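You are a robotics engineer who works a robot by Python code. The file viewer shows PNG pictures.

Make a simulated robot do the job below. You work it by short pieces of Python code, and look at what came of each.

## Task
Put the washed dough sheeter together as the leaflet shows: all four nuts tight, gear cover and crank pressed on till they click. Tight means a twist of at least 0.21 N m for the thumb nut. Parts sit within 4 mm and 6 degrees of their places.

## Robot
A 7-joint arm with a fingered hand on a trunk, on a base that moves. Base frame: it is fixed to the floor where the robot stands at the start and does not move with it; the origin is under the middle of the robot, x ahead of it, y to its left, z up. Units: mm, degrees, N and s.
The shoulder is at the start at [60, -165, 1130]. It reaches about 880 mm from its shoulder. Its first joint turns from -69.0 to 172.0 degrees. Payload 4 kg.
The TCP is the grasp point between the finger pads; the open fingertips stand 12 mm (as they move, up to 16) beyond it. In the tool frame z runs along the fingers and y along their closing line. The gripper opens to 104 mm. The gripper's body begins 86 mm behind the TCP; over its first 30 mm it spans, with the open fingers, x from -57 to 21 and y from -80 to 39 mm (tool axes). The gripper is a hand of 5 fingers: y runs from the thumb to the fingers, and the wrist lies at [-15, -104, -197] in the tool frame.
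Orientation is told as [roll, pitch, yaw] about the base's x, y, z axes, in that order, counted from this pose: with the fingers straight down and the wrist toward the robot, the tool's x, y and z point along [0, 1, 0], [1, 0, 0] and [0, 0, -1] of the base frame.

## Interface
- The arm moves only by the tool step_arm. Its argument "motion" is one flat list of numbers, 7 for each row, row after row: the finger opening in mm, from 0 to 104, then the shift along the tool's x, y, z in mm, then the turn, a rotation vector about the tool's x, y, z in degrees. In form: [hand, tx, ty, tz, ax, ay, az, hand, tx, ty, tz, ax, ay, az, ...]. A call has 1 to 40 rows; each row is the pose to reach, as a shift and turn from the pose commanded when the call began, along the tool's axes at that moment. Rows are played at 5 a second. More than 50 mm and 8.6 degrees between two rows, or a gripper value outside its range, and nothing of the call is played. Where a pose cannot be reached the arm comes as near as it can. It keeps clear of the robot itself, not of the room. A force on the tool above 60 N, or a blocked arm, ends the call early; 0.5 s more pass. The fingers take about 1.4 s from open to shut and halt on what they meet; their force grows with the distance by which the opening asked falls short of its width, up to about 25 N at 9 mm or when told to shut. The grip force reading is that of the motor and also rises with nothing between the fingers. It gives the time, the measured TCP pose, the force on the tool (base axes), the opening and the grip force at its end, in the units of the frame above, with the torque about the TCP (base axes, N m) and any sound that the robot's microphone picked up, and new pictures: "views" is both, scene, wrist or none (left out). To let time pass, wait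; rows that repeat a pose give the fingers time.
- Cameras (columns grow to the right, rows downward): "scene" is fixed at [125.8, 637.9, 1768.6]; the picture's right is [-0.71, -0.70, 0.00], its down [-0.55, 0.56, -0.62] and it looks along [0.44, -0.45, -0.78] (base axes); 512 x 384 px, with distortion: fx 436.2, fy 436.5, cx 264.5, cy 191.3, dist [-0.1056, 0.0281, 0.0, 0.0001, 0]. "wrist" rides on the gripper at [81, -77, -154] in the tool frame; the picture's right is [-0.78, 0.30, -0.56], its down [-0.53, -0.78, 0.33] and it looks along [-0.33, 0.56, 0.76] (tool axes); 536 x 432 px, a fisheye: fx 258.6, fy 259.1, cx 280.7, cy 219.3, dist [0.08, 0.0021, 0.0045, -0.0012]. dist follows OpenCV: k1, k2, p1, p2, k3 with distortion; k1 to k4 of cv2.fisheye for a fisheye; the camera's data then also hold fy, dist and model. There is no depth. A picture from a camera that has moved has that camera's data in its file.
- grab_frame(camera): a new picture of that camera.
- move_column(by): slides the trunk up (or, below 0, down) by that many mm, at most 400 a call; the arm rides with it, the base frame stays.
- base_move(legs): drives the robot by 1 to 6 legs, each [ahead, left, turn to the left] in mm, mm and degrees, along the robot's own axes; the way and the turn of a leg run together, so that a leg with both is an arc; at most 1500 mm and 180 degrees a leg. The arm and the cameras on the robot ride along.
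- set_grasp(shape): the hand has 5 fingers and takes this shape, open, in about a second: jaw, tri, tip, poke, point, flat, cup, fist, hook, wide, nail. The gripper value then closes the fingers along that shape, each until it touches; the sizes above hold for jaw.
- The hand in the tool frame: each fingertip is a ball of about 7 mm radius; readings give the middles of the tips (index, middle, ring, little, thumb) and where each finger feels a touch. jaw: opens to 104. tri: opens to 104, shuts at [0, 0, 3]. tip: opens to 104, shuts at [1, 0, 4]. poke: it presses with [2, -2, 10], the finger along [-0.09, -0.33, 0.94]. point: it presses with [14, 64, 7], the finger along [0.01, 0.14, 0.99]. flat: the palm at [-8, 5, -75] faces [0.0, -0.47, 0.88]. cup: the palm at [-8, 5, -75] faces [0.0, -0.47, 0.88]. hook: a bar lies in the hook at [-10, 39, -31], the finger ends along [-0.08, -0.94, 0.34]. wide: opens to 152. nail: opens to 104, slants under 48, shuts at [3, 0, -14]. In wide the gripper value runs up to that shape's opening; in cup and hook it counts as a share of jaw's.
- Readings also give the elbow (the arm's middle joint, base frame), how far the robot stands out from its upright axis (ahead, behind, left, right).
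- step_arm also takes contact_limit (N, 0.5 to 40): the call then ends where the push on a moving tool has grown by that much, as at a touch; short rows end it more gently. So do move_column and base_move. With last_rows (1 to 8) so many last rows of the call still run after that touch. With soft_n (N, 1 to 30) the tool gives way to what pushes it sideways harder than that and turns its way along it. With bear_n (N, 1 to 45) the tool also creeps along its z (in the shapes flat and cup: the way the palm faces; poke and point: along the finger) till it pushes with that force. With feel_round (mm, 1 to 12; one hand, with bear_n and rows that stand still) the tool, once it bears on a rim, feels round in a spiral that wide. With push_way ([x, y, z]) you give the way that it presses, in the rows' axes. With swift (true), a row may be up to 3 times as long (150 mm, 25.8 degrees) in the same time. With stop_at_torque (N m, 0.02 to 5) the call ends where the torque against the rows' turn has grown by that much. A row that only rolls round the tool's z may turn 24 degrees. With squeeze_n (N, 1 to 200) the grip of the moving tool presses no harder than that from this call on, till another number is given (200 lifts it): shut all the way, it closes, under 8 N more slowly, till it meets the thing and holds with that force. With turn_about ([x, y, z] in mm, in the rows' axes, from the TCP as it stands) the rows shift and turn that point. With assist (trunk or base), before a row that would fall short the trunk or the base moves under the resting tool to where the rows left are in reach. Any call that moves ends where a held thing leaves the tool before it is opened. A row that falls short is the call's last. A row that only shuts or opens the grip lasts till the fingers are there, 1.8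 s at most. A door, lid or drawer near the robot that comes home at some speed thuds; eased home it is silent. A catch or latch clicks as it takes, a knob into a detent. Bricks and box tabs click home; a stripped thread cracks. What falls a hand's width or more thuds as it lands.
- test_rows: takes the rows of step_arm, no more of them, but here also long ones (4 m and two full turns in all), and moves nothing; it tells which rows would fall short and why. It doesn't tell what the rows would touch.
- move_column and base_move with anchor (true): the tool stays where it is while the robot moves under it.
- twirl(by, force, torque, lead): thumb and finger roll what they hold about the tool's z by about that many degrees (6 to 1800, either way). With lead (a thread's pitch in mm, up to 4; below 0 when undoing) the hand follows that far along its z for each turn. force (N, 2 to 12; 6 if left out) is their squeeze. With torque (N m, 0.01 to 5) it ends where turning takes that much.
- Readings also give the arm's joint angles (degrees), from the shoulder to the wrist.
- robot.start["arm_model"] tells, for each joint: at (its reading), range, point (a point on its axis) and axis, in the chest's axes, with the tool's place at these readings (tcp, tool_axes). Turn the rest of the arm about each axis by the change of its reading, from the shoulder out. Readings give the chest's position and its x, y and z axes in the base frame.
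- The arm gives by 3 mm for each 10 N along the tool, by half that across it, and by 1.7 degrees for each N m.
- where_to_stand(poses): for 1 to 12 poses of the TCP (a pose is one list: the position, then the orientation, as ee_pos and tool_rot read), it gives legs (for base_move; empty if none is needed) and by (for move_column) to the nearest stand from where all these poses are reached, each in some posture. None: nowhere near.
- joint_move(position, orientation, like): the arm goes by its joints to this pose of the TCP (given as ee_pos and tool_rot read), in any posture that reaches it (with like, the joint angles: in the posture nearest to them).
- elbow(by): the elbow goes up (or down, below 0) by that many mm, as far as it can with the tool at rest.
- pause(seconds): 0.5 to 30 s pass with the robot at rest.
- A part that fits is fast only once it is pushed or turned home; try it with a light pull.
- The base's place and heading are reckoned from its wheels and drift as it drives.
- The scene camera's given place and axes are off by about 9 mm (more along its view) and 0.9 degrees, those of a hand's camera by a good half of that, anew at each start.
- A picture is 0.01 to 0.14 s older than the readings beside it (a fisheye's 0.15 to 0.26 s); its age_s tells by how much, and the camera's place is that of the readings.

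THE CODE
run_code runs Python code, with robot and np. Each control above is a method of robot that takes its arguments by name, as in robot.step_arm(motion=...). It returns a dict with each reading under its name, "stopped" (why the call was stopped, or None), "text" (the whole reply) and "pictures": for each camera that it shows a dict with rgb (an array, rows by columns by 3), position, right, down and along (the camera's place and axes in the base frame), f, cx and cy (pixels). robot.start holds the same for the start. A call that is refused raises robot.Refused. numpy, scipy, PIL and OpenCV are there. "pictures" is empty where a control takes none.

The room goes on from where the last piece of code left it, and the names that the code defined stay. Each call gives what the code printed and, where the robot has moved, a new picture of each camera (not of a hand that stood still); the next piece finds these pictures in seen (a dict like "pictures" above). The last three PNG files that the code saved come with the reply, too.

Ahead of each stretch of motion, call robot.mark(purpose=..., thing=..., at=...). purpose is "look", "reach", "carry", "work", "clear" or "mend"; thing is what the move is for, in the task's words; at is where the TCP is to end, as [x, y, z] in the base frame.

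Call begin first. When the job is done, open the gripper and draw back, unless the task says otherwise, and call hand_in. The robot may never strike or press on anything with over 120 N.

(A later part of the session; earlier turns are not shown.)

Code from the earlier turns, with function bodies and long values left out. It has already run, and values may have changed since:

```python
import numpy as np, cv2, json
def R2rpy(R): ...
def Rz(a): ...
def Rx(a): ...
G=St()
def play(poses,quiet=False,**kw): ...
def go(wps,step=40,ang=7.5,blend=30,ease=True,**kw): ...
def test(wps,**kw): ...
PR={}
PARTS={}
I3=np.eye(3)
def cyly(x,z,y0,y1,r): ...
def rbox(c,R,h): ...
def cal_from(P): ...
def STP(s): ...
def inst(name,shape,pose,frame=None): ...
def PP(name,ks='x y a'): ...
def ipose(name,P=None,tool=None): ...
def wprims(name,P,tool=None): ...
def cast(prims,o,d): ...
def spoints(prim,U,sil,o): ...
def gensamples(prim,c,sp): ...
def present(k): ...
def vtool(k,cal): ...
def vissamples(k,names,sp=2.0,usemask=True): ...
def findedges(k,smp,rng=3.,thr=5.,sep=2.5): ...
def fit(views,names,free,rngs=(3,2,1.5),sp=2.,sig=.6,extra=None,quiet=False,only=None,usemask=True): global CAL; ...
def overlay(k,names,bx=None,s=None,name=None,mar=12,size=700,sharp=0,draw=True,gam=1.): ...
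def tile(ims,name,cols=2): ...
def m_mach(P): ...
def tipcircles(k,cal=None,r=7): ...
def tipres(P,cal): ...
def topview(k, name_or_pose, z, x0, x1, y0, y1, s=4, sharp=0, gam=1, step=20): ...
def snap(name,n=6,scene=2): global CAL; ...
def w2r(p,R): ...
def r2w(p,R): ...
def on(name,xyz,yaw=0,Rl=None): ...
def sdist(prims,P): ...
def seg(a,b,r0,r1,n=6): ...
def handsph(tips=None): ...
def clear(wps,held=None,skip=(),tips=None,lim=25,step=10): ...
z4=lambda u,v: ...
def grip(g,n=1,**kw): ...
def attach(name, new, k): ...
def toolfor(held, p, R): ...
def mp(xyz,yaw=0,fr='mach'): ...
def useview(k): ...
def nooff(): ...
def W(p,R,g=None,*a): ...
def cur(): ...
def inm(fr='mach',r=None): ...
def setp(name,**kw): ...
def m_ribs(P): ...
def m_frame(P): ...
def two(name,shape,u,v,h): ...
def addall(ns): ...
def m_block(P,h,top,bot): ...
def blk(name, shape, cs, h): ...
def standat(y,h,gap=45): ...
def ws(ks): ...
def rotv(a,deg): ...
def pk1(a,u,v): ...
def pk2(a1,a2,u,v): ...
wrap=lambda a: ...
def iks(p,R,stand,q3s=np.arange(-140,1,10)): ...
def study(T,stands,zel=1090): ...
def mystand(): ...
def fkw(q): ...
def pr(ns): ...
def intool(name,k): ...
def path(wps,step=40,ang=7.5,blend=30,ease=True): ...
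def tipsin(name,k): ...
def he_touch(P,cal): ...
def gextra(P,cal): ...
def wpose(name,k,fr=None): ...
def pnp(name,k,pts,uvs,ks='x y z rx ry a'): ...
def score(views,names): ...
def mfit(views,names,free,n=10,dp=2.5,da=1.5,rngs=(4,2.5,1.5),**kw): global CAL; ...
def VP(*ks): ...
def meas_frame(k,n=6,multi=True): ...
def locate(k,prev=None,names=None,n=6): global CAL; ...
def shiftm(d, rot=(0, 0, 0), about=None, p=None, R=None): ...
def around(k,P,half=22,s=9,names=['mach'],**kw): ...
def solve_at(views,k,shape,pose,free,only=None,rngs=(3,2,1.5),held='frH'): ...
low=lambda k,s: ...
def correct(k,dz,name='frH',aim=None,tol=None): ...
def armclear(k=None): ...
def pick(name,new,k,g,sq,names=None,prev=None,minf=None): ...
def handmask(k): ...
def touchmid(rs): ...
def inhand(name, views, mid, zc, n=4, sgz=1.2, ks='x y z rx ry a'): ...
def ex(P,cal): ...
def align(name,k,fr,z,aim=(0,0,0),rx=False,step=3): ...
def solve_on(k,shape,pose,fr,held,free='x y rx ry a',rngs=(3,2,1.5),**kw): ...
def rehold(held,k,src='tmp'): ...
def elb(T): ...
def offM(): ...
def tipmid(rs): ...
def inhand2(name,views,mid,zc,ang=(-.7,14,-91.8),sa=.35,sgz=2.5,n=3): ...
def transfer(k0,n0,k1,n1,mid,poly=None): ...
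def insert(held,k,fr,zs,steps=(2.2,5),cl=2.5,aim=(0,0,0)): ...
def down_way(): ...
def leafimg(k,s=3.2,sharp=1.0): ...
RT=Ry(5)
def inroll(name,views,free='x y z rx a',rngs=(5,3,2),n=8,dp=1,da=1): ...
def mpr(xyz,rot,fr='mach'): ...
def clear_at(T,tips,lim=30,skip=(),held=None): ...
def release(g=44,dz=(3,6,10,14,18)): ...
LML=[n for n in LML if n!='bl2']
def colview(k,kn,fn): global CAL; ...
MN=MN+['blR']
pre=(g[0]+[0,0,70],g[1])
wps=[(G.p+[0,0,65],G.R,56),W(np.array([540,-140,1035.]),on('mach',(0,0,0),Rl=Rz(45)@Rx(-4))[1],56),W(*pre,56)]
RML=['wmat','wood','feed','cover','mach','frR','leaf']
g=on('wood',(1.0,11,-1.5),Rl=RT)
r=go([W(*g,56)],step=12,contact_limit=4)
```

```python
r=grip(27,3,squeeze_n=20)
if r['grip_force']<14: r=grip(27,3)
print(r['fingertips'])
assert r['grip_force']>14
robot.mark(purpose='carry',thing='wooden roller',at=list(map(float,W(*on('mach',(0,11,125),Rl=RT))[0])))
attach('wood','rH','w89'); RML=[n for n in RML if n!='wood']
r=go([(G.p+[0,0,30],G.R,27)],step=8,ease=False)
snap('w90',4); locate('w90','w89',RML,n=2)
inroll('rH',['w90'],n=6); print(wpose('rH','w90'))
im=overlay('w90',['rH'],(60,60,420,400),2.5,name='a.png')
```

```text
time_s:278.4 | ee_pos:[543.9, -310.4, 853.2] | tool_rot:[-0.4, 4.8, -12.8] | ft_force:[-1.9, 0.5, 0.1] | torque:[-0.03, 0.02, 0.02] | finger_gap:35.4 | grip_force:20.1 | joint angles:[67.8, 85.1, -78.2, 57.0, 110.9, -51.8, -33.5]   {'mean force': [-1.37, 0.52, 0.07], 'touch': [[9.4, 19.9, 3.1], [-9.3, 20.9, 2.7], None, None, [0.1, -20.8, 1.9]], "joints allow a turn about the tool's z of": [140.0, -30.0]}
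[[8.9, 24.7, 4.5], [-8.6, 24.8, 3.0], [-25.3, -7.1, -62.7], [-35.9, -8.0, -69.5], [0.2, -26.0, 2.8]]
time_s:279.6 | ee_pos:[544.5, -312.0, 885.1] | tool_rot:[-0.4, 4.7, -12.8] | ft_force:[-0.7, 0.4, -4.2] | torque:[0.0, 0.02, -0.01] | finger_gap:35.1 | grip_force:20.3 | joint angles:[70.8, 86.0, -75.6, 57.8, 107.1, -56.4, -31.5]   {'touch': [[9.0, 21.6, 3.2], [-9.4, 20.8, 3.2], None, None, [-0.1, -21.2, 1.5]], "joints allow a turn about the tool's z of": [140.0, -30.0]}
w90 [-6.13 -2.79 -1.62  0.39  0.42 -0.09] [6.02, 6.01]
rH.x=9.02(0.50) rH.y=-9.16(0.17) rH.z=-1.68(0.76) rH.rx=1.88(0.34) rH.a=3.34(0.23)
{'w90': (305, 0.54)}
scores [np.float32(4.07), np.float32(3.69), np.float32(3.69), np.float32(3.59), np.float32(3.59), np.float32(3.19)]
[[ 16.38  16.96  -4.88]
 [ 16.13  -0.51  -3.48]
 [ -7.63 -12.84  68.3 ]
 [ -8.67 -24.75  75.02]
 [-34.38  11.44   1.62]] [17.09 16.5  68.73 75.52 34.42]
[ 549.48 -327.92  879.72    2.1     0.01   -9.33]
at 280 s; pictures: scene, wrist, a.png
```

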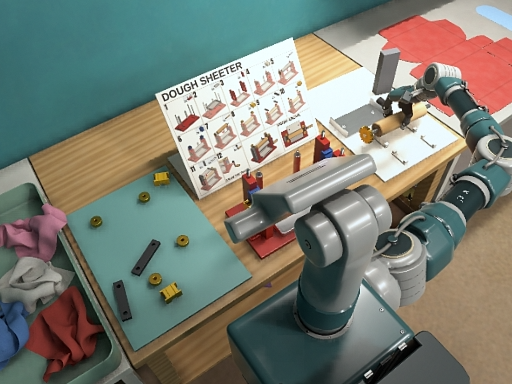

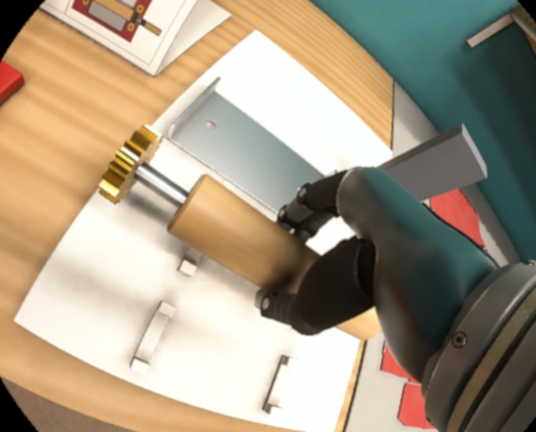

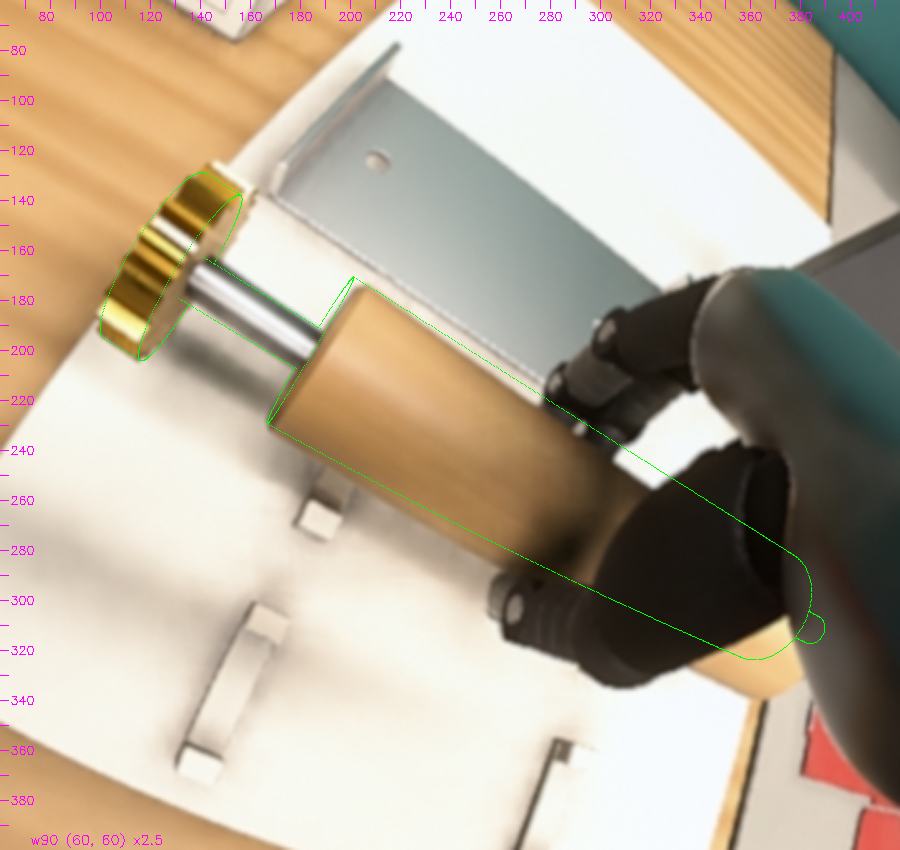

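```python
def inroll(name,views,free='x y z rx a',rngs=(5,3,2),n=8,dp=1,da=1):
    tips=np.mean([G.views[k]['r']['fingertips'] for k in views],0)
    def ex(P,cal):
        p,R=ipose(name,P,(np.zeros(3),I3)); t=(tips-p)@R; d=np.hypot(t[:,0],t[:,2])
        return [(d[:2].mean()-d[4])/1.0,(d[[0,1,4]].mean()-26.2)/1.0]
    mfit(views,[name],PP(name,free),n=n,dp=dp,da=da,rngs=rngs,extra=ex)
    p,R=ipose(name,PR,(np.zeros(3),I3)); t=(tips-p)@R; print(t[[0,1,4]],np.hypot(t[:,0],t[:,2])[[0,1,4]])
setp('rH',x=-.8,y=-10.5,z=2.5,rx=1,a=-1)
inroll('rH',['w90'],n=8); print(wpose('rH','w90'))
im=overlay('w90',['rH'],(60,60,420,400),2.5,name='a.png')
G.off=(np.array([-2,-1,3.]),np.eye(3))
a=toolfor('rH',*mp((0,0,213))); b_=toolfor('rH',*mp((0,0,180)))
wps=[(G.p+[0,0,110],G.R,27),W(*toolfor('rH',*mp((10,-260,220)))),W(*a),W(*b_)]
clear(wps,held='rH',lim=25); test(wps+[W(*toolfor('rH',*mp((0,0,125))))])
```

```text
rH.x=-0.06(0.17) rH.y=-11.75(0.08) rH.z=2.53(0.36) rH.rx=3.19(0.18) rH.a=0.03(0.08)
{'w90': (502, 0.34)}
scores [np.float32(5.48), np.float32(5.47), np.float32(5.39), np.float32(5.39), np.float32(5.39), np.float32(5.29)]
[[ 24.03  20.09 -10.37]
 [ 24.79   2.66  -8.67]
 [-26.31  11.78  -3.63]] [26.17 26.26 26.56]
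[ 540.46 -328.55  884.74    3.11    0.02  -12.63]
clearance {'mach/fing': (20.1, '42/58'), 'mach/held': (16.8, '58/58'), 'frR/held': (12.3, '58/58'), 'frL/held': (10.2, '58/58')}
every row is in reach
fingertips at the last pose, as now bent (base frame): [[607.0, 113.0, 947.0], [603.0, 96.0, 948.0], [578.0, 88.0, 1021.0], [575.0, 77.0, 1026.0], [555.0, 115.0, 952.0]]
at 280 s; pictures: scene, wrist, a.png
```

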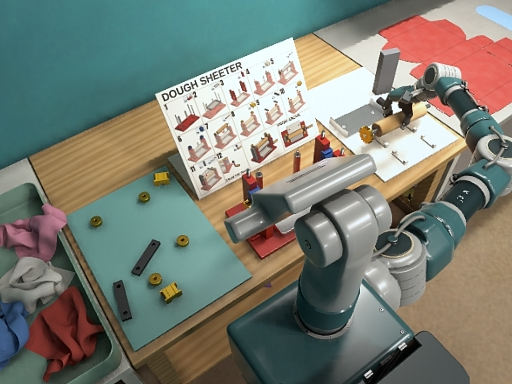

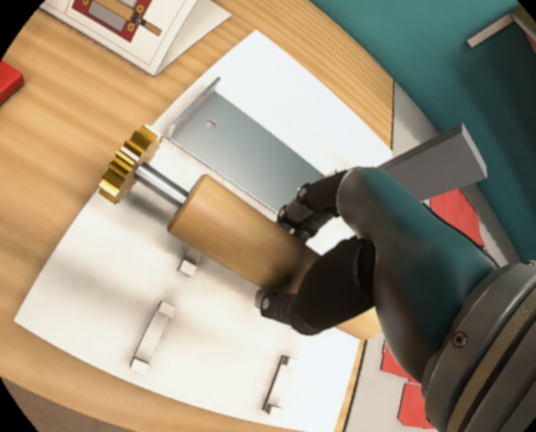

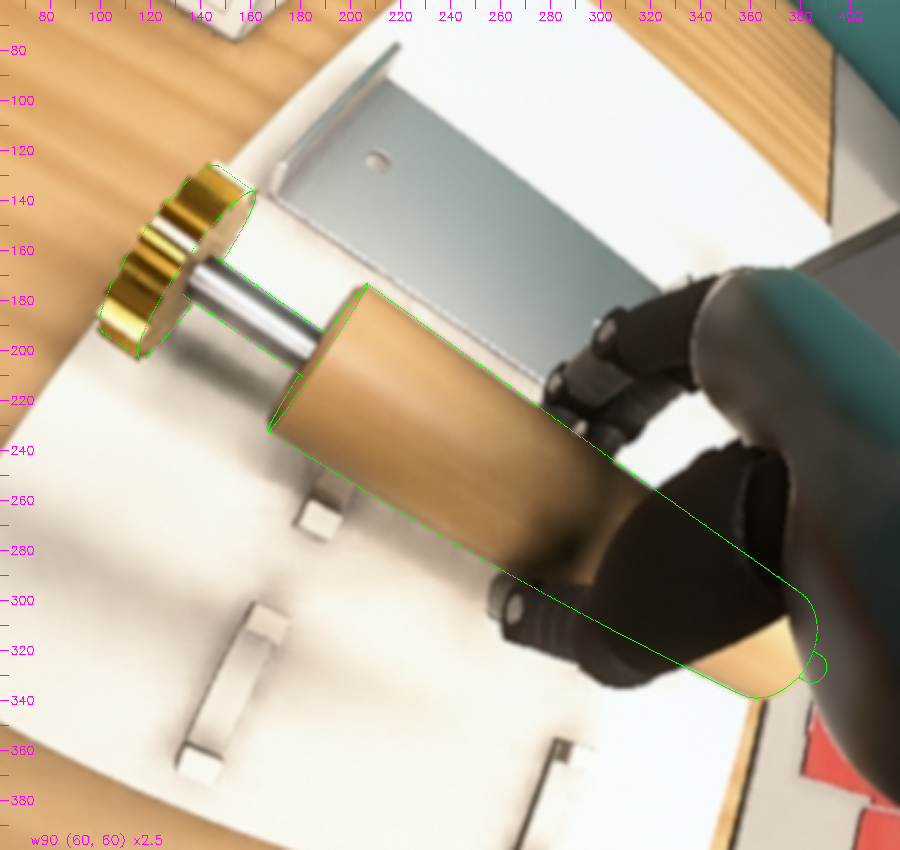

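```python
a=toolfor('rH',*mp((0,0,222))); b_=toolfor('rH',*mp((0,0,186)))
wps=[(G.p+[0,0,110],G.R,27),W(*toolfor('rH',*mp((10,-260,228)))),W(*a),W(*b_)]
r=go(wps,step=30)
snap('w91',6); locate('w91','w70',MN,n=6); 
sv=[PR[a] for a in PP('rH','x y z rx ry a')]; PR['rH.rx']+=2
inroll('rH',['w91'],da=1.5); print(wpose('rH','w91','mach'))
im=overlay('w91',['rH','frL','frR','mach','blL'],(60,70,420,380),3,name='a.png')
```

```text
time_s:284.2 | ee_pos:[580.8, 110.5, 1013.6] | tool_rot:[-3.2, 5.2, -11.5] | ft_force:[0.4, -0.4, -3.9] | torque:[0.02, 0.03, 0.0] | finger_gap:35.0 | grip_force:19.7 | joint angles:[77.8, 75.9, -56.4, 132.8, 74.3, -92.5, 53.0]   {'touch': [[9.0, 20.5, 3.4], [-9.3, 21.3, 2.6], None, None, [0.7, -21.5, 1.5]], "joints allow a turn about the tool's z of": [130.0, -220.0]}
w91 [-4.07 -1.16  4.7   0.1   0.24 -0.26] [5.54, 5.54, 5.54, 5.54, 5.53, 5.51]
rH.x=0.03(0.13) rH.y=-11.76(0.08) rH.z=2.73(0.27) rH.rx=4.31(0.15) rH.a=0.20(0.07)
{'w91': (522, 0.3)}
scores [np.float32(5.43), np.float32(5.42), np.float32(5.42), np.float32(5.18), np.float32(5.09), np.float32(5.07)]
[[ 23.99  19.81 -10.96]
 [ 24.7    2.41  -8.91]
 [-25.18  11.48  -4.05]] [26.37 26.25 25.5 ]
[ -2.27   0.31 187.84   1.21   0.28   0.04]
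at 284 s; pictures: scene, wrist, a.png
```

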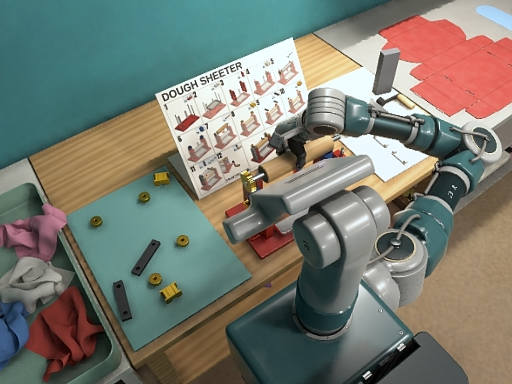

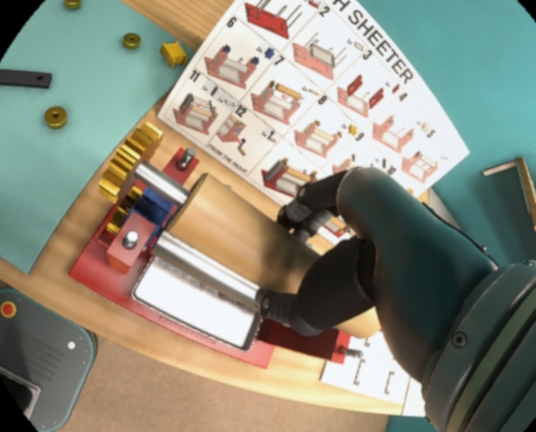

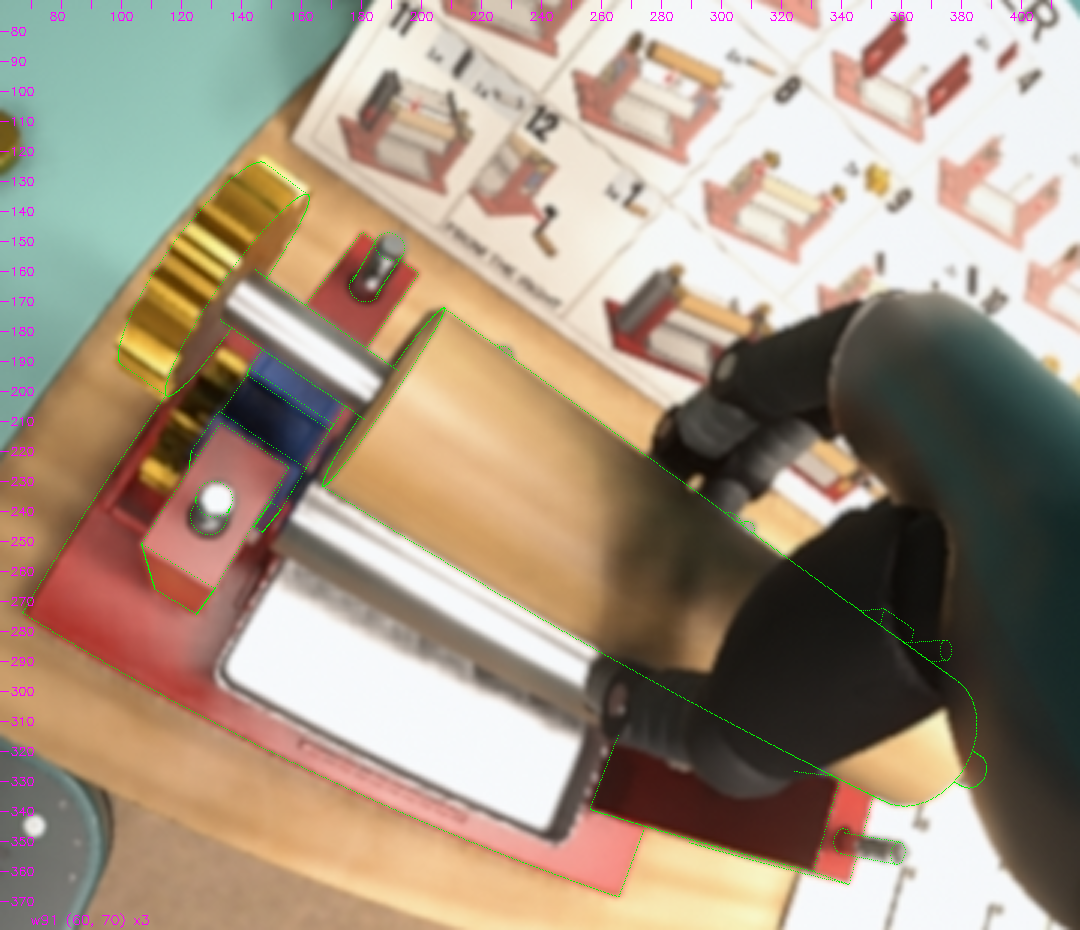

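```python
useview('w91')
wps=[W(*toolfor('rH',*mpr((.3,0,180),(-.3,0,0))),27),W(*toolfor('rH',*mpr((.3,0,153),(-.5,0,0))),27)]
r=go(wps,step=5,ang=1.2,ease=False,blend=0,contact_limit=4)
snap('w92',6); locate('w92','w91',MN,n=3); inroll('rH',['w92'],n=4); print(wpose('rH','w92','mach'))
im=overlay('w92',['rH','frL','frR','mach','blL'],(60,70,420,380),3,name='a.png')
```

```text
offset [-4.26 -0.23  4.67] [ 0.13  0.24 -0.13]
time_s:286.2 | ee_pos:[583.5, 109.7, 978.6] | tool_rot:[-4.9, 4.6, -11.8] | ft_force:[-0.4, 0.7, -4.4] | torque:[0.02, 0.01, 0.02] | finger_gap:35.0 | grip_force:20.0 | joint angles:[73.4, 76.4, -59.2, 134.6, 67.7, -89.3, 54.4]   {'touch': [[9.0, 20.8, 2.4], [-8.7, 21.4, 3.2], None, None, [0.1, -21.2, 2.3]], "joints allow a turn about the tool's z of": [120.0, -220.0]}
w92 [-3.92 -2.07  2.73  0.07  0.21 -0.26] [5.51, 5.5, 5.16]
rH.x=-0.03(0.13) rH.y=-11.82(0.07) rH.z=2.80(0.28) rH.rx=4.58(0.14) rH.a=0.04(0.08)
{'w92': (536, 0.31)}
scores [np.float32(5.56), np.float32(5.56), np.float32(5.55), np.float32(5.54)]
[[ 23.99  19.88 -11.13]
 [ 24.74   2.5   -9.  ]
 [-25.15  11.45  -4.17]] [26.44 26.33 25.5 ]
[  1.39  -0.25 151.09  -0.3   -0.35  -0.2 ]
at 286 s; pictures: scene, wrist, a.png
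```

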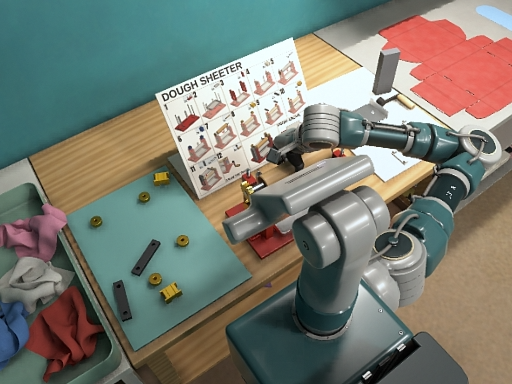

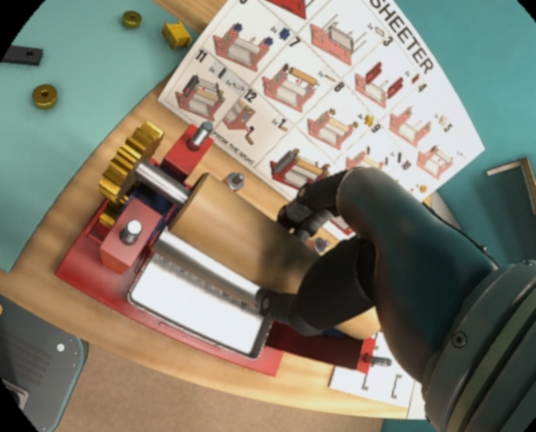

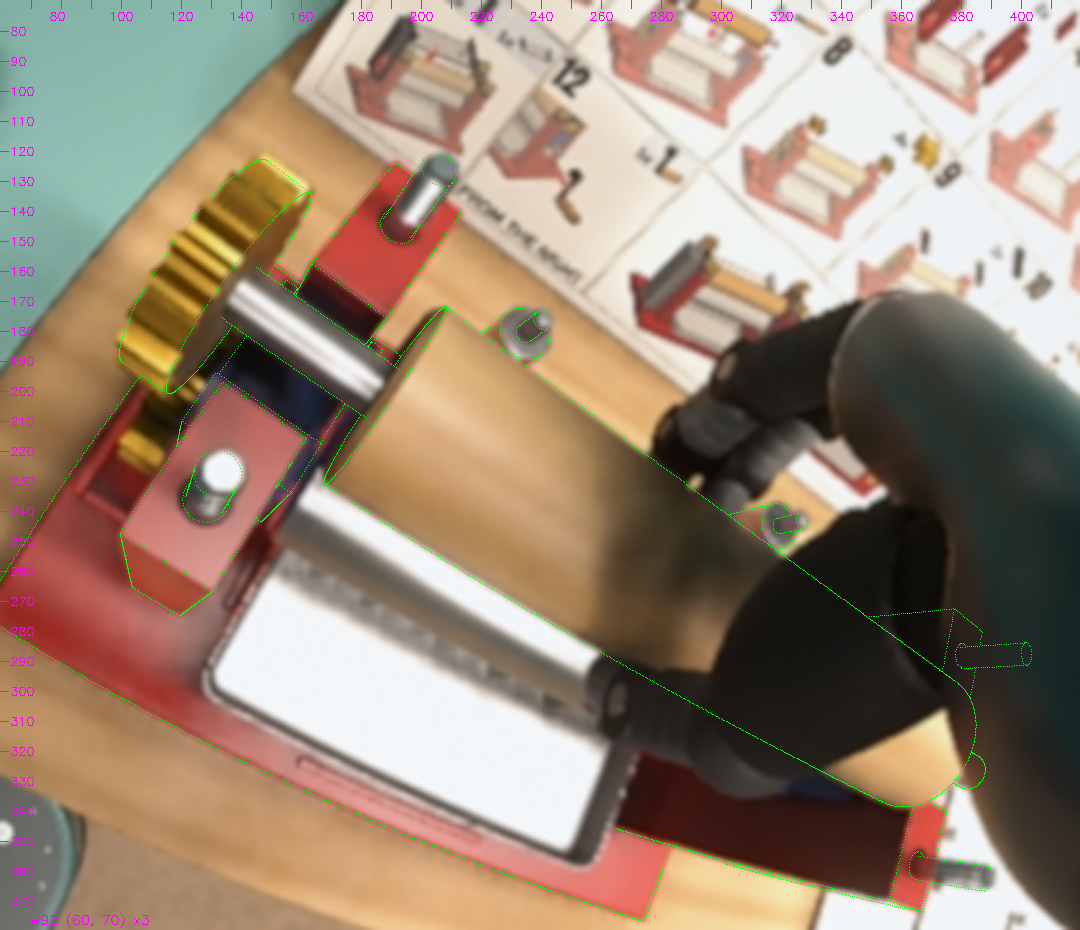

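```python
useview('w92')
wps=[W(*toolfor('rH',*mpr((.3,0,145),(0,0,0))),27),W(*toolfor('rH',*mpr((.3,0,122),(0,0,0))),27)]
r=go(wps,step=3.5,ang=1.2,ease=False,blend=0,contact_limit=5)
snap('w93',6); locate('w93','w92',MN,n=3); inroll('rH',['w93'],n=4); print(wpose('rH','w93','mach'))
im=overlay('w93',['rH','frL','frR','mach','blL'],(60,70,420,380),3,name='a.png')
```

```text
offset [-3.14 -0.66  2.66] [ 0.01 -0.07 -0.17]
time_s:288.5 | ee_pos:[582.0, 110.1, 957.6] | tool_rot:[-4.6, 5.2, -11.7] | ft_force:[0.6, -0.2, -3.3] | torque:[0.06, -0.02, -0.01] | finger_gap:35.1 | grip_force:20.5 | joint angles:[70.3, 77.2, -60.6, 134.8, 65.0, -86.2, 55.0] | STOP: stopped in row 9: the force on the tool changed by as much as was asked; the commanded pose now lies on the row's line, as far along as the tool got {'touch': [[8.2, 20.4, 3.0], [-9.4, 20.6, 2.3], None, None, [-0.1, -20.9, 1.7]], "joints allow a turn about the tool's z of": [110.0, -220.0], 'stopped in row 9': "the force on the tool changed by as much as was asked; the commanded pose now lies on the row's line, as far along as the tool got"}
w93 [-1.84 -2.14  0.39  0.13  0.05 -0.24] [5.46, 5.45, 4.92]
rH.x=-0.33(0.13) rH.y=-12.17(0.08) rH.z=3.75(0.27) rH.rx=4.24(0.15) rH.a=-0.22(0.08)
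{'w93': (525, 0.29)}
scores [np.float32(5.24), np.float32(5.24), np.float32(5.0), np.float32(4.81)]
[[ 24.32  19.25 -11.74]
 [ 24.65   2.53  -8.72]
 [-25.    11.63  -5.08]] [27.01 26.15 25.51]
[  1.5   -0.88 128.    -0.25   0.09  -0.39]
at 289 s; pictures: scene, wrist, a.png
```

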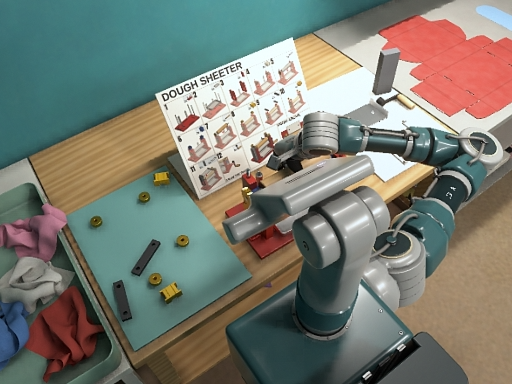

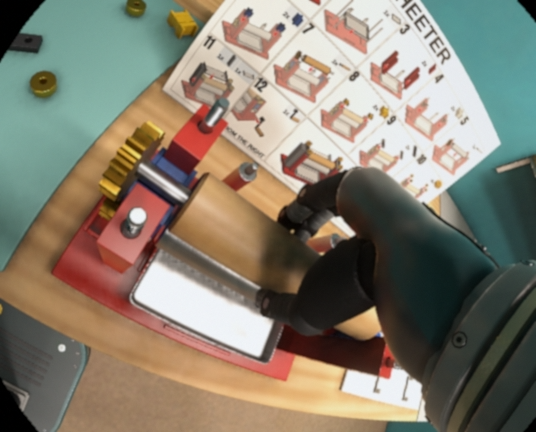

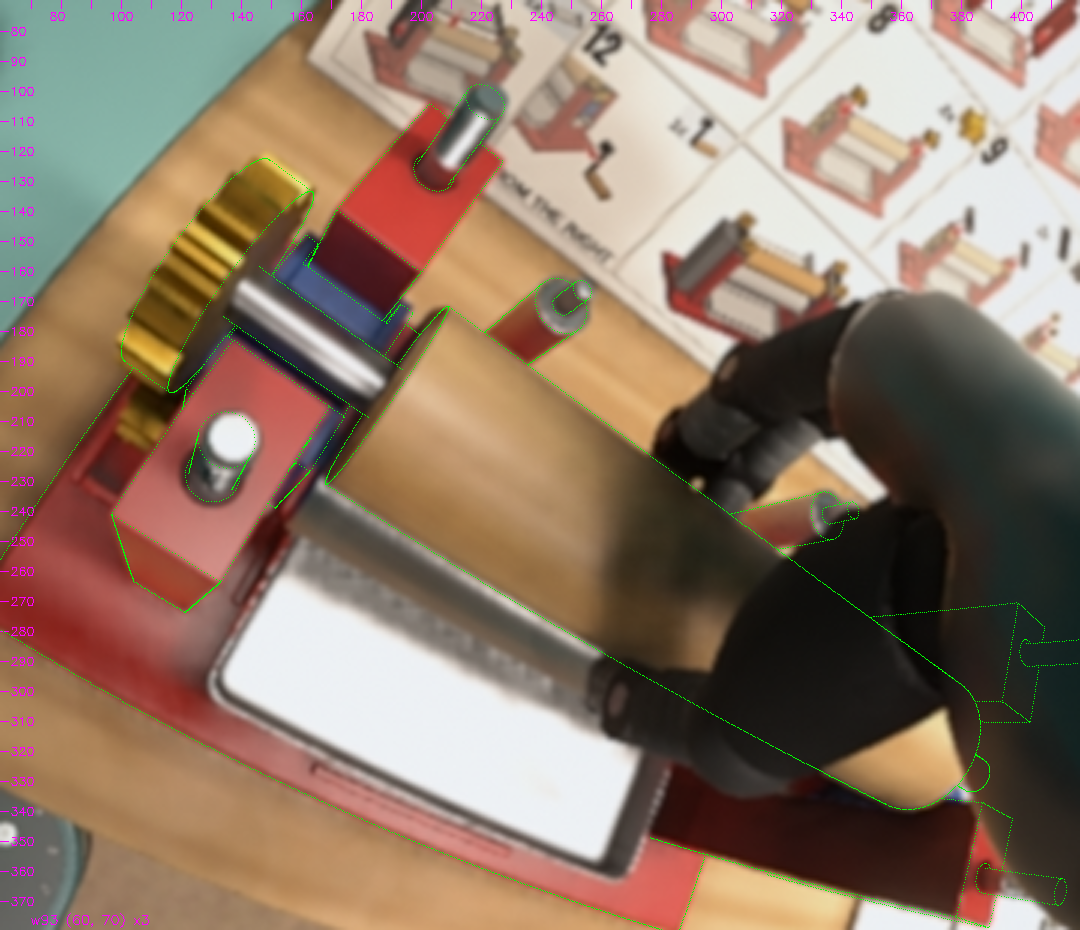

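```python
useview('w93')
q=W(*shiftm((-.8,0,-1.0)),56)
robot.mark(purpose='clear',thing='wooden roller',at=list(map(float,G.p+[0,0,100])))
r=play([(q[0],q[1],27),q,q,q])
inst('woodM','wood',[.5,-.8,128,0,0,0],'mach')
G.scene=[n for n in G.scene if n!='rH']+['woodM']
snap('w94',6); locate('w94','w93',MN,n=2); mfit(['w94'],['woodM'],PP('woodM','x y z rx a'),n=4,dp=.7,da=.5,rngs=(3,2))
im=overlay('w94',['woodM','frL','frR','mach','blL'],(60,70,420,380),3,name='a.png')
nooff()
g=on('ye1',(.9,0,20),Rl=Rz(-90)); pre=(g[0]+[0,0,65],g[1]); print(R2rpy(g[1]))
wps=[(G.p+[0,0,90],G.R,56),W(np.array([610,330,1045.]),g[1],46),W(*pre,46)]
test(wps+[W(*g,46)]); clear(wps+[W(*g,46)],lim=25)
c=[x for x in iks(*g,mystand()) if x[0][5]<0 and x[0][4]>-20 and x[2][2]>1000]
for x in c: print(np.round(x[0]).astype(int).tolist(),round(x[1]),np.round(x[2]).astype(int).tolist())
```

```text
offset [-1.4  -2.32 -0.35] [ 0.12  0.05 -0.29]
time_s:290.5 | ee_pos:[581.9, 110.2, 958.5] | tool_rot:[-4.7, 5.2, -11.8] | ft_force:[-0.6, 0.0, 0.1] | torque:[0.02, 0.03, -0.01] | finger_gap:56.3 | grip_force:0.0 | joint angles:[70.1, 77.2, -60.6, 135.1, 64.8, -86.3, 55.3]   {'mean force': [-0.03, -0.05, 0.07], "joints allow a turn about the tool's z of": [110.0, -220.0]}
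w94 [-3.19 -1.68 -0.42  0.07  0.04 -0.27] [5.48, 3.95]
woodM.x=0.72(0.11) woodM.y=-0.14(0.07) woodM.z=127.79(0.27) woodM.rx=-0.51(0.15) woodM.a=-0.13(0.07)
{'w94': (540, 0.3)}
scores [np.float32(5.19), np.float32(5.19), np.float32(5.18), np.float32(4.81)]
[ 0.    0.   -6.32]
every row is in reach
fingertips at the last pose, as now bent (base frame): [[644.0, 484.0, 845.0], [642.0, 467.0, 845.0], [598.0, 456.0, 904.0], [596.0, 445.0, 910.0], [572.0, 484.0, 845.0]]
clearance {'mach/fing': (22.5, '18/58'), 'gmat/fing': (8.7, '58/58'), 'gmat/thumb': (9.2, '58/58'), 'nutB/fing': (-1.0, '58/58'), 'ye1/fing': (13.6, '58/58'), 'ye1/thumb': (15.0, '58/58'), 'woodM/fing': (6.0, '1/58'), 'woodM/thumb': (6.6, '1/58')}
[125, -13, -130, 121, 63, -57, 141] 10 [526, 290, 1307]
[109, -2, -120, 121, 57, -74, 130] 21 [562, 220, 1232]
[95, 4, -110, 121, 51, -88, 120] 23 [572, 181, 1154]
[82, 8, -100, 121, 43, -98, 110] 17 [564, 162, 1079]
[69, 9, -90, 121, 34, -106, 99] 9 [545, 159, 1009]
at 291 s; pictures: scene, wrist, a.png
```

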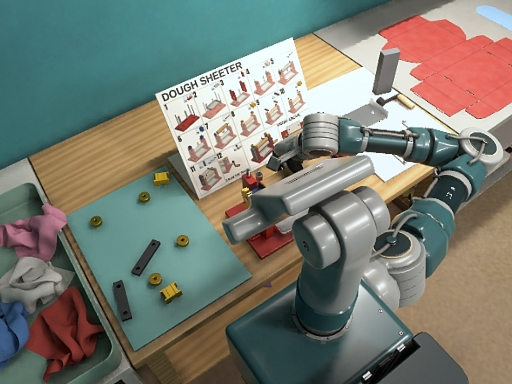

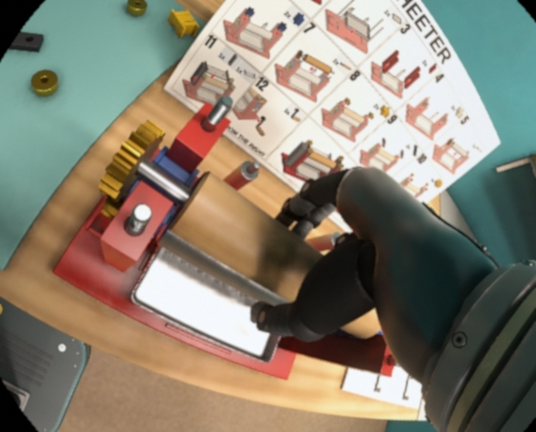

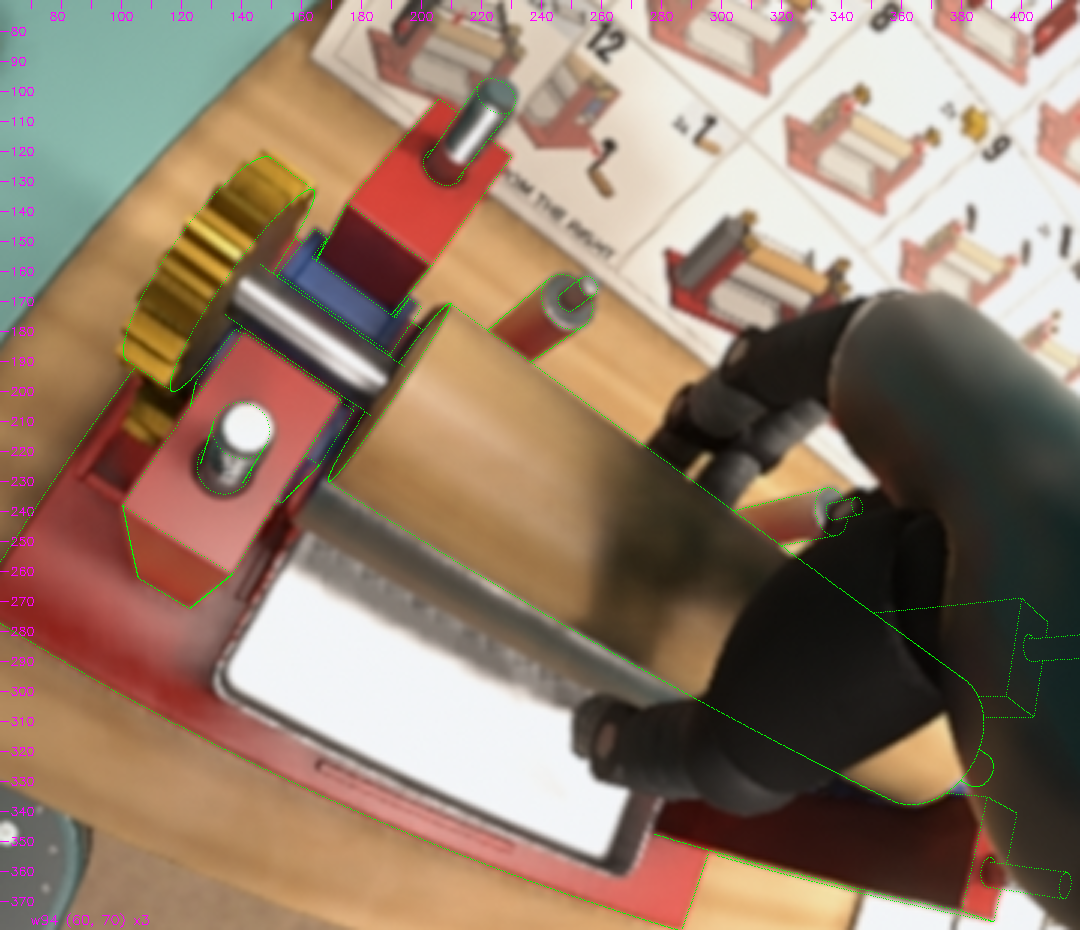

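```python
MN=MN+['woodM']
robot.mark(purpose='reach',thing='first yellow block',at=list(map(float,W(*g)[0])))
pre=(g[0]+[0,0,120],g[1])
wps=[(G.p+[0,0,90],G.R,56),W(np.array([610,330,1045.]),g[1],40),W(*pre,40)]
r=go(wps,step=40); print(r['elbow'],armclear())
snap('w95',6); locate('w95',None,LML,n=5)
fit(['w95'],['ye1'],PP('ye1'),rngs=(2,1.5))
im=overlay('w95',['ye1','barB','barA','nutA','nutC','nutB','nutD','gmat'],(100,80,420,380),3.2,name='a.png')
```

```text
time_s:294.5 | ee_pos:[607.9, 480.0, 967.6] | tool_rot:[0.2, 0.1, -7.0] | ft_force:[-0.3, 0.0, 0.2] | torque:[-0.03, 0.01, 0.03] | finger_gap:39.0 | grip_force:0.1 | joint angles:[98.2, 8.9, -88.6, 123.7, 63.3, -100.7, 108.8]   {"joints allow a turn about the tool's z of": [100.0, -260.0]}
[559.2, 162.4, 1177.4] {}
w95 [-1.31 -0.5   0.26  0.05  0.1   0.07] [5.04, 5.04, 5.04, 5.01, 4.93]
ye1.x=608.61(0.20) ye1.y=478.96(0.28) ye1.a=81.99(0.73)
{'w95': (144, 0.27)}
at 295 s; pictures: scene, wrist, a.png
```

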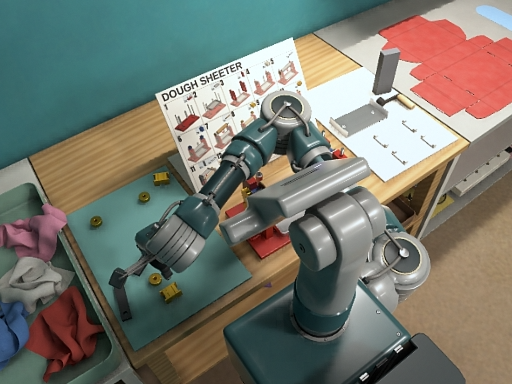

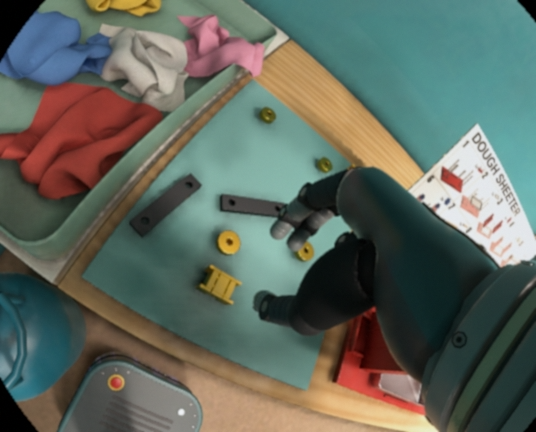

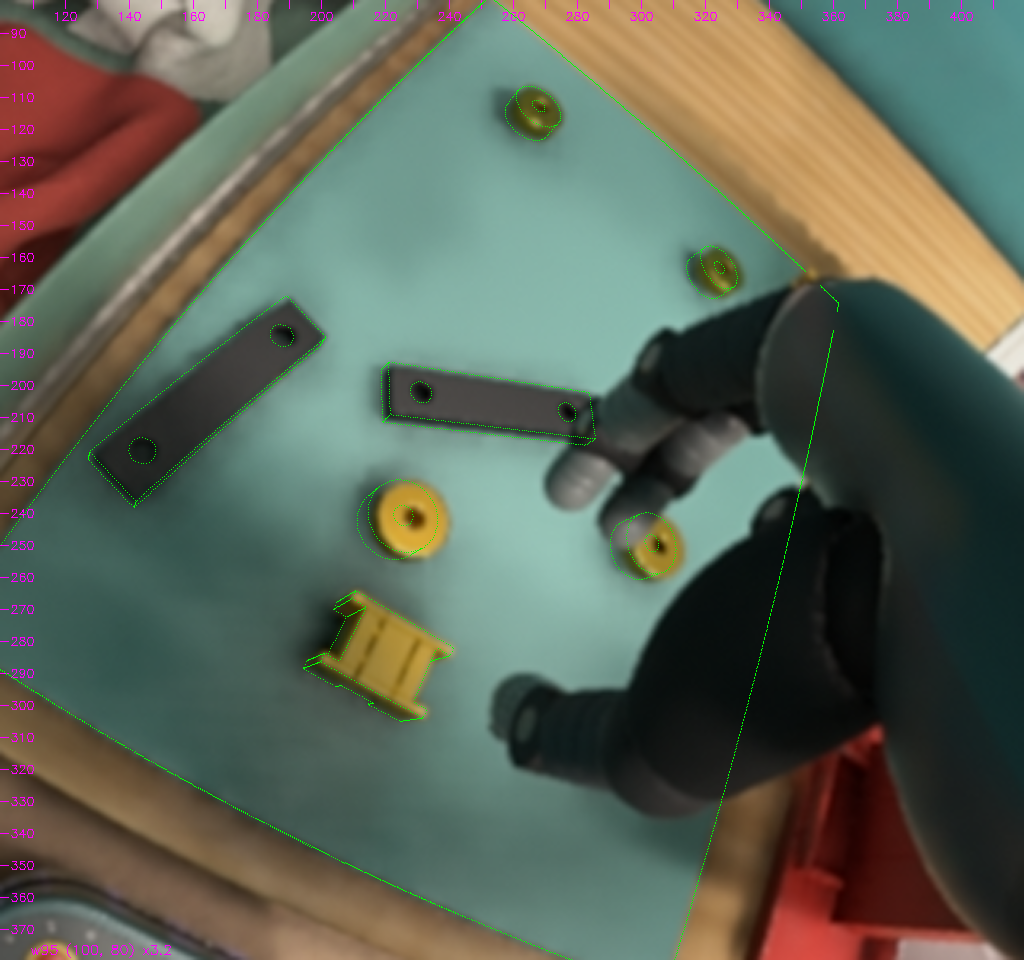

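```python
useview('w95')
g=on('ye1',(.5,0,20),Rl=Rz(-90))
clear([W(*g,40)],lim=15)
r=go([W(g[0]+[0,0,35],g[1],40)],step=25); print(r['elbow'],armclear())
snap('w96',4); locate('w96','w95',LML,n=4); fit(['w96','w95'],['ye1'],PP('ye1'),rngs=(2,1.5)); useview('w96'); g=on('ye1',(.5,0,20),Rl=Rz(-90))
r=go([W(*g,40)],step=10,contact_limit=4)
print(r['elbow'],armclear())
snap('w97',4); locate('w97','w96',LML,n=4); print(tipsin('ye1','w97')[[0,1,4]])
im=overlay('w97',['ye1','nutB','gmat'],(200,170,340,320),5,name='a.png')
```

```text
offset [-0.75 -0.74 -0.73] [ 0.29  0.18 -0.33]
clearance {'gmat/fing': (9.8, '12/12'), 'gmat/thumb': (10.8, '12/12'), 'nutB/fing': (5.3, '12/12'), 'ye1/fing': (6.6, '12/12'), 'ye1/thumb': (6.1, '12/12')}
time_s:295.9 | ee_pos:[609.5, 482.9, 883.4] | tool_rot:[-0.4, -0.5, -7.8] | ft_force:[-0.2, 0.1, -0.2] | torque:[0.02, 0.02, -0.01] | finger_gap:39.0 | grip_force:0.0 | joint angles:[90.9, 6.7, -99.6, 122.6, 51.5, -97.5, 113.9]   {"joints allow a turn about the tool's z of": [70.0, -260.0]}
[569.4, 172.4, 1130.3] {'mach': 64}
w96 [-1.06 -0.64  1.27 -0.08  0.2  -0.08] [4.87, 4.29, 3.67, 3.57]
ye1.x=608.63(0.13) ye1.y=479.23(0.18) ye1.a=81.61(0.45)
{'w96': (163, 0.33), 'w95': (147, 0.25)}
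offset [ 0.86 -0.19  0.99] [-0.19 -0.01  0.01]
time_s:297.8 | ee_pos:[607.7, 482.4, 847.5] | tool_rot:[0.5, -0.2, -8.9] | ft_force:[0.2, -0.3, 0.5] | torque:[0.01, -0.01, 0.02] | finger_gap:39.0 | grip_force:0.1 | joint angles:[87.8, 6.4, -103.9, 121.7, 46.8, -95.6, 116.8]   {"joints allow a turn about the tool's z of": [70.0, -80.0]}
[570.3, 176.9, 1108.1] {'mach': 41, 'frL': 63, 'woodM': 65}
w97 [-1.21 -0.57  0.85 -0.05  0.3   0.28] [4.82, 3.8, 3.69, 3.68]
[[  8.89 -26.41  16.18]
 [ -9.2  -26.82  15.67]
 [ -0.45  29.08  17.62]]
at 298 s; pictures: scene, wrist, a.png
```

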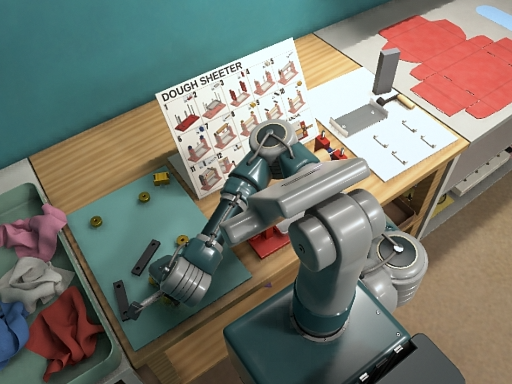

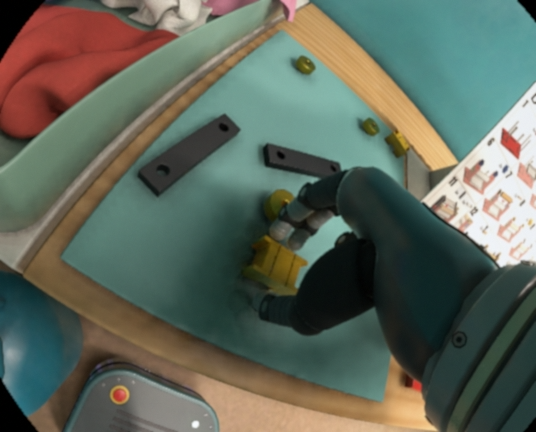

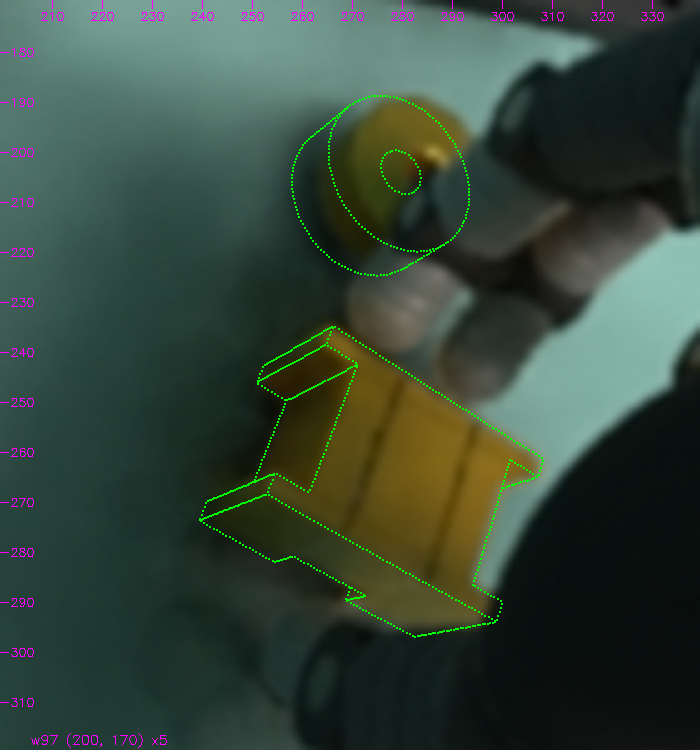

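```python
PR['ye1.a']-=180
r=pick('ye1','bH','w98',16,10,prev='w97')
LML=[n for n in LML if n!='ye1']
print(r['touch'])
assert r['grip_force']>7
G.views['w98']['inst']=[n if n!='ye1g' else 'bH' for n in G.views['w98']['inst']]
G.off=(np.array([-.3,1.,1.]),np.eye(3))
a=toolfor('bH',*mp((0,0,193),0,'frL')); b_=toolfor('bH',*mp((0,0,161),0,'frL'))
m=toolfor('bH',*mp((-10,110,190),-35,'frL'))
wps=[(G.p+[0,0,80],G.R,16),W(*m),W(*a),W(*b_)]
clear(wps,held='bH',lim=18); test(wps)
im=overlay('w98',['bH'],(200,190,340,340),5,name='a.png',gam=.7)
```

```text
time_s:299.5 | ee_pos:[607.7, 482.4, 847.9] | tool_rot:[0.5, -0.2, -8.9] | ft_force:[0.3, 0.4, 1.1] | torque:[0.0, -0.05, -0.03] | finger_gap:25.3 | grip_force:10.4 | joint angles:[87.8, 6.4, -103.9, 121.7, 46.9, -95.6, 116.8]   {'mean force': [0.05, 0.22, 0.13], 'touch': [[8.0, 14.0, 3.3], [-7.9, 13.6, 5.2], None, None, [0.1, -14.2, 2.6]], "joints allow a turn about the tool's z of": [70.0, -80.0]}
[[8.6, 19.5, 3.8], [-8.4, 19.0, 4.0], [-24.7, -6.9, -62.8], [-35.9, -7.6, -69.2], [0.6, -19.2, 3.3]]
w98 [-0.89 -0.35 -1.8   0.07  0.09  0.05] [5.02]
ye1g.x=607.24(0.21) ye1g.y=479.89(0.21) ye1g.a=-101.98(0.67)
{'w98': (147, 0.36)}
[[ -9.84  20.01  13.89]
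 [  7.16  20.52  13.54]
 [  0.44 -18.15  14.25]]
[-1.08, -0.16, -17.58, -0.07, -0.5, -93.4]
[[8.0, 14.0, 3.3], [-7.9, 13.6, 5.2], None, None, [0.1, -14.2, 2.6]]
clearance {'mach/held': (14.1, '43/44'), 'gmat/fing': (17.8, '1/44'), 'gmat/held': (11.1, '1/44'), 'nutB/fing': (16.9, '1/44'), 'frL/held': (8.6, '44/44'), 'woodM/fing': (16.3, '44/44'), 'woodM/thumb': (17.7, '44/44'), 'woodM/held': (11.9, '44/44')}
every row is in reach
fingertips at the last pose, as now bent (base frame): [[594.0, 225.0, 1008.0], [611.0, 223.0, 1008.0], [624.0, 194.0, 1075.0], [635.0, 193.0, 1081.0], [597.0, 186.0, 1009.0]]
at 300 s; pictures: scene, wrist, a.png
```

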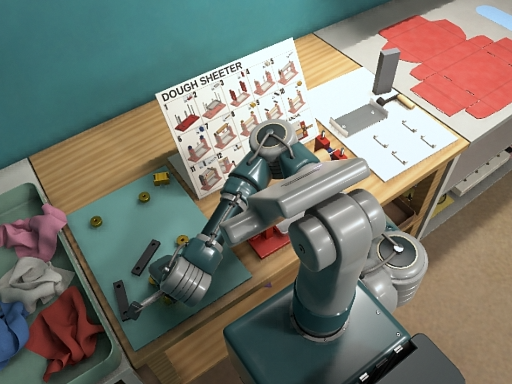

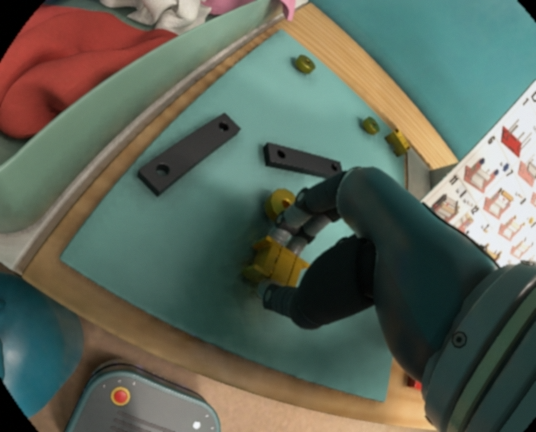

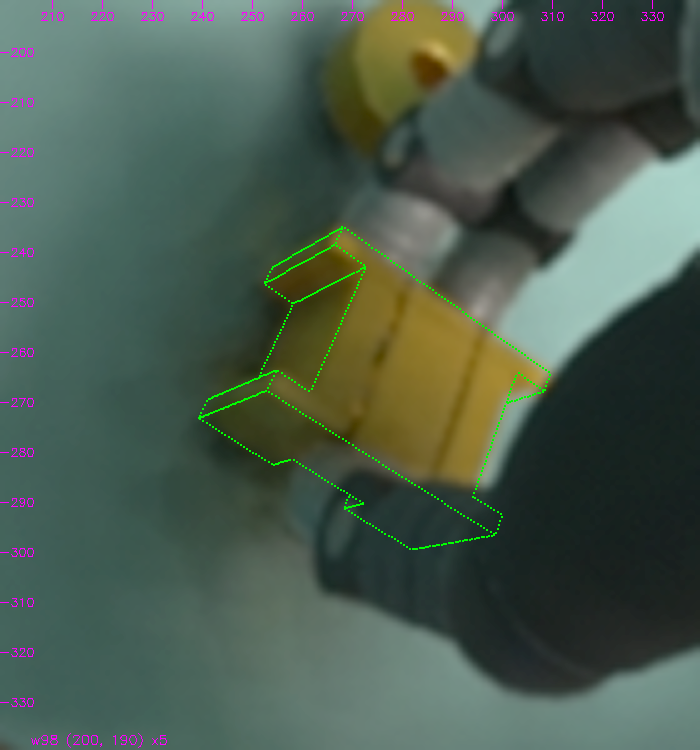

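```python
robot.mark(purpose='carry',thing='first yellow block',at=list(map(float,W(*toolfor('bH',*mp((0,0,143),0,'frL')))[0])))
r=go(wps,step=36)
snap('w99',6); locate('w99','w77',n=5)
print(wpose('bH','w99','frL'))
rs=[G.views[k]['r'] for k in('w98','w99')]; print(touchmid(rs),tipmid(rs))
inhand2('bH',['w99'],tipmid(rs)-.9,14.3,ang=(0,-.5,-92.5),sa=.8,n=4)
print(wpose('bH','w99','frL'),tipsin('bH','w99')[[0,1,4]], wpose('bH','w98','tab'))
tile([overlay('w99',['bH','frL','mach'],(205,225,315,315),7,sharp=1,gam=.8,draw=d) for d in(True,False)],'a.png')
```

```text
time_s:303.5 | ee_pos:[599.5, 205.4, 1012.0] | tool_rot:[0.3, -0.1, 81.7] | ft_force:[-1.1, -1.0, 0.0] | torque:[-0.01, -0.01, -0.01] | finger_gap:24.2 | grip_force:9.7 | joint angles:[87.9, 65.3, -73.3, 112.4, 120.5, -77.2, -44.0]   {'touch': [[9.4, 13.7, 2.7], [-8.9, 13.4, 4.1], None, None, [-0.6, -14.0, 2.9]], "joints allow a turn about the tool's z of": [210.0, -140.0]}
w99 [ 0.84  0.19 -1.21 -0.04  0.12  0.04] [4.73, 4.64, 4.59, 4.48, 3.35]
[  1.18  -0.61 158.55  -0.09  -0.1   -0.18]
-0.21249999999999947 -0.1999999999999993
bH.x=-1.11(0.31) bH.y=-0.27(0.32) bH.z=-18.24(0.60) bH.rx=-0.20(0.61) bH.ry=-0.64(0.64) bH.a=-93.29(0.46)
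{'w99': (168, 0.32)}
scores [np.float32(5.34), np.float32(5.34), np.float32(5.34), np.float32(5.34)]
[  1.29  -0.63 157.89  -0.22  -0.23  -0.07] [[ -9.87  20.01  14.62]
 [  7.83  18.73  14.22]
 [  0.34 -18.16  14.87]] [ 607.2   479.79   -0.66   -0.13   -0.13 -101.87]
at 304 s; pictures: scene, wrist, a.png
```

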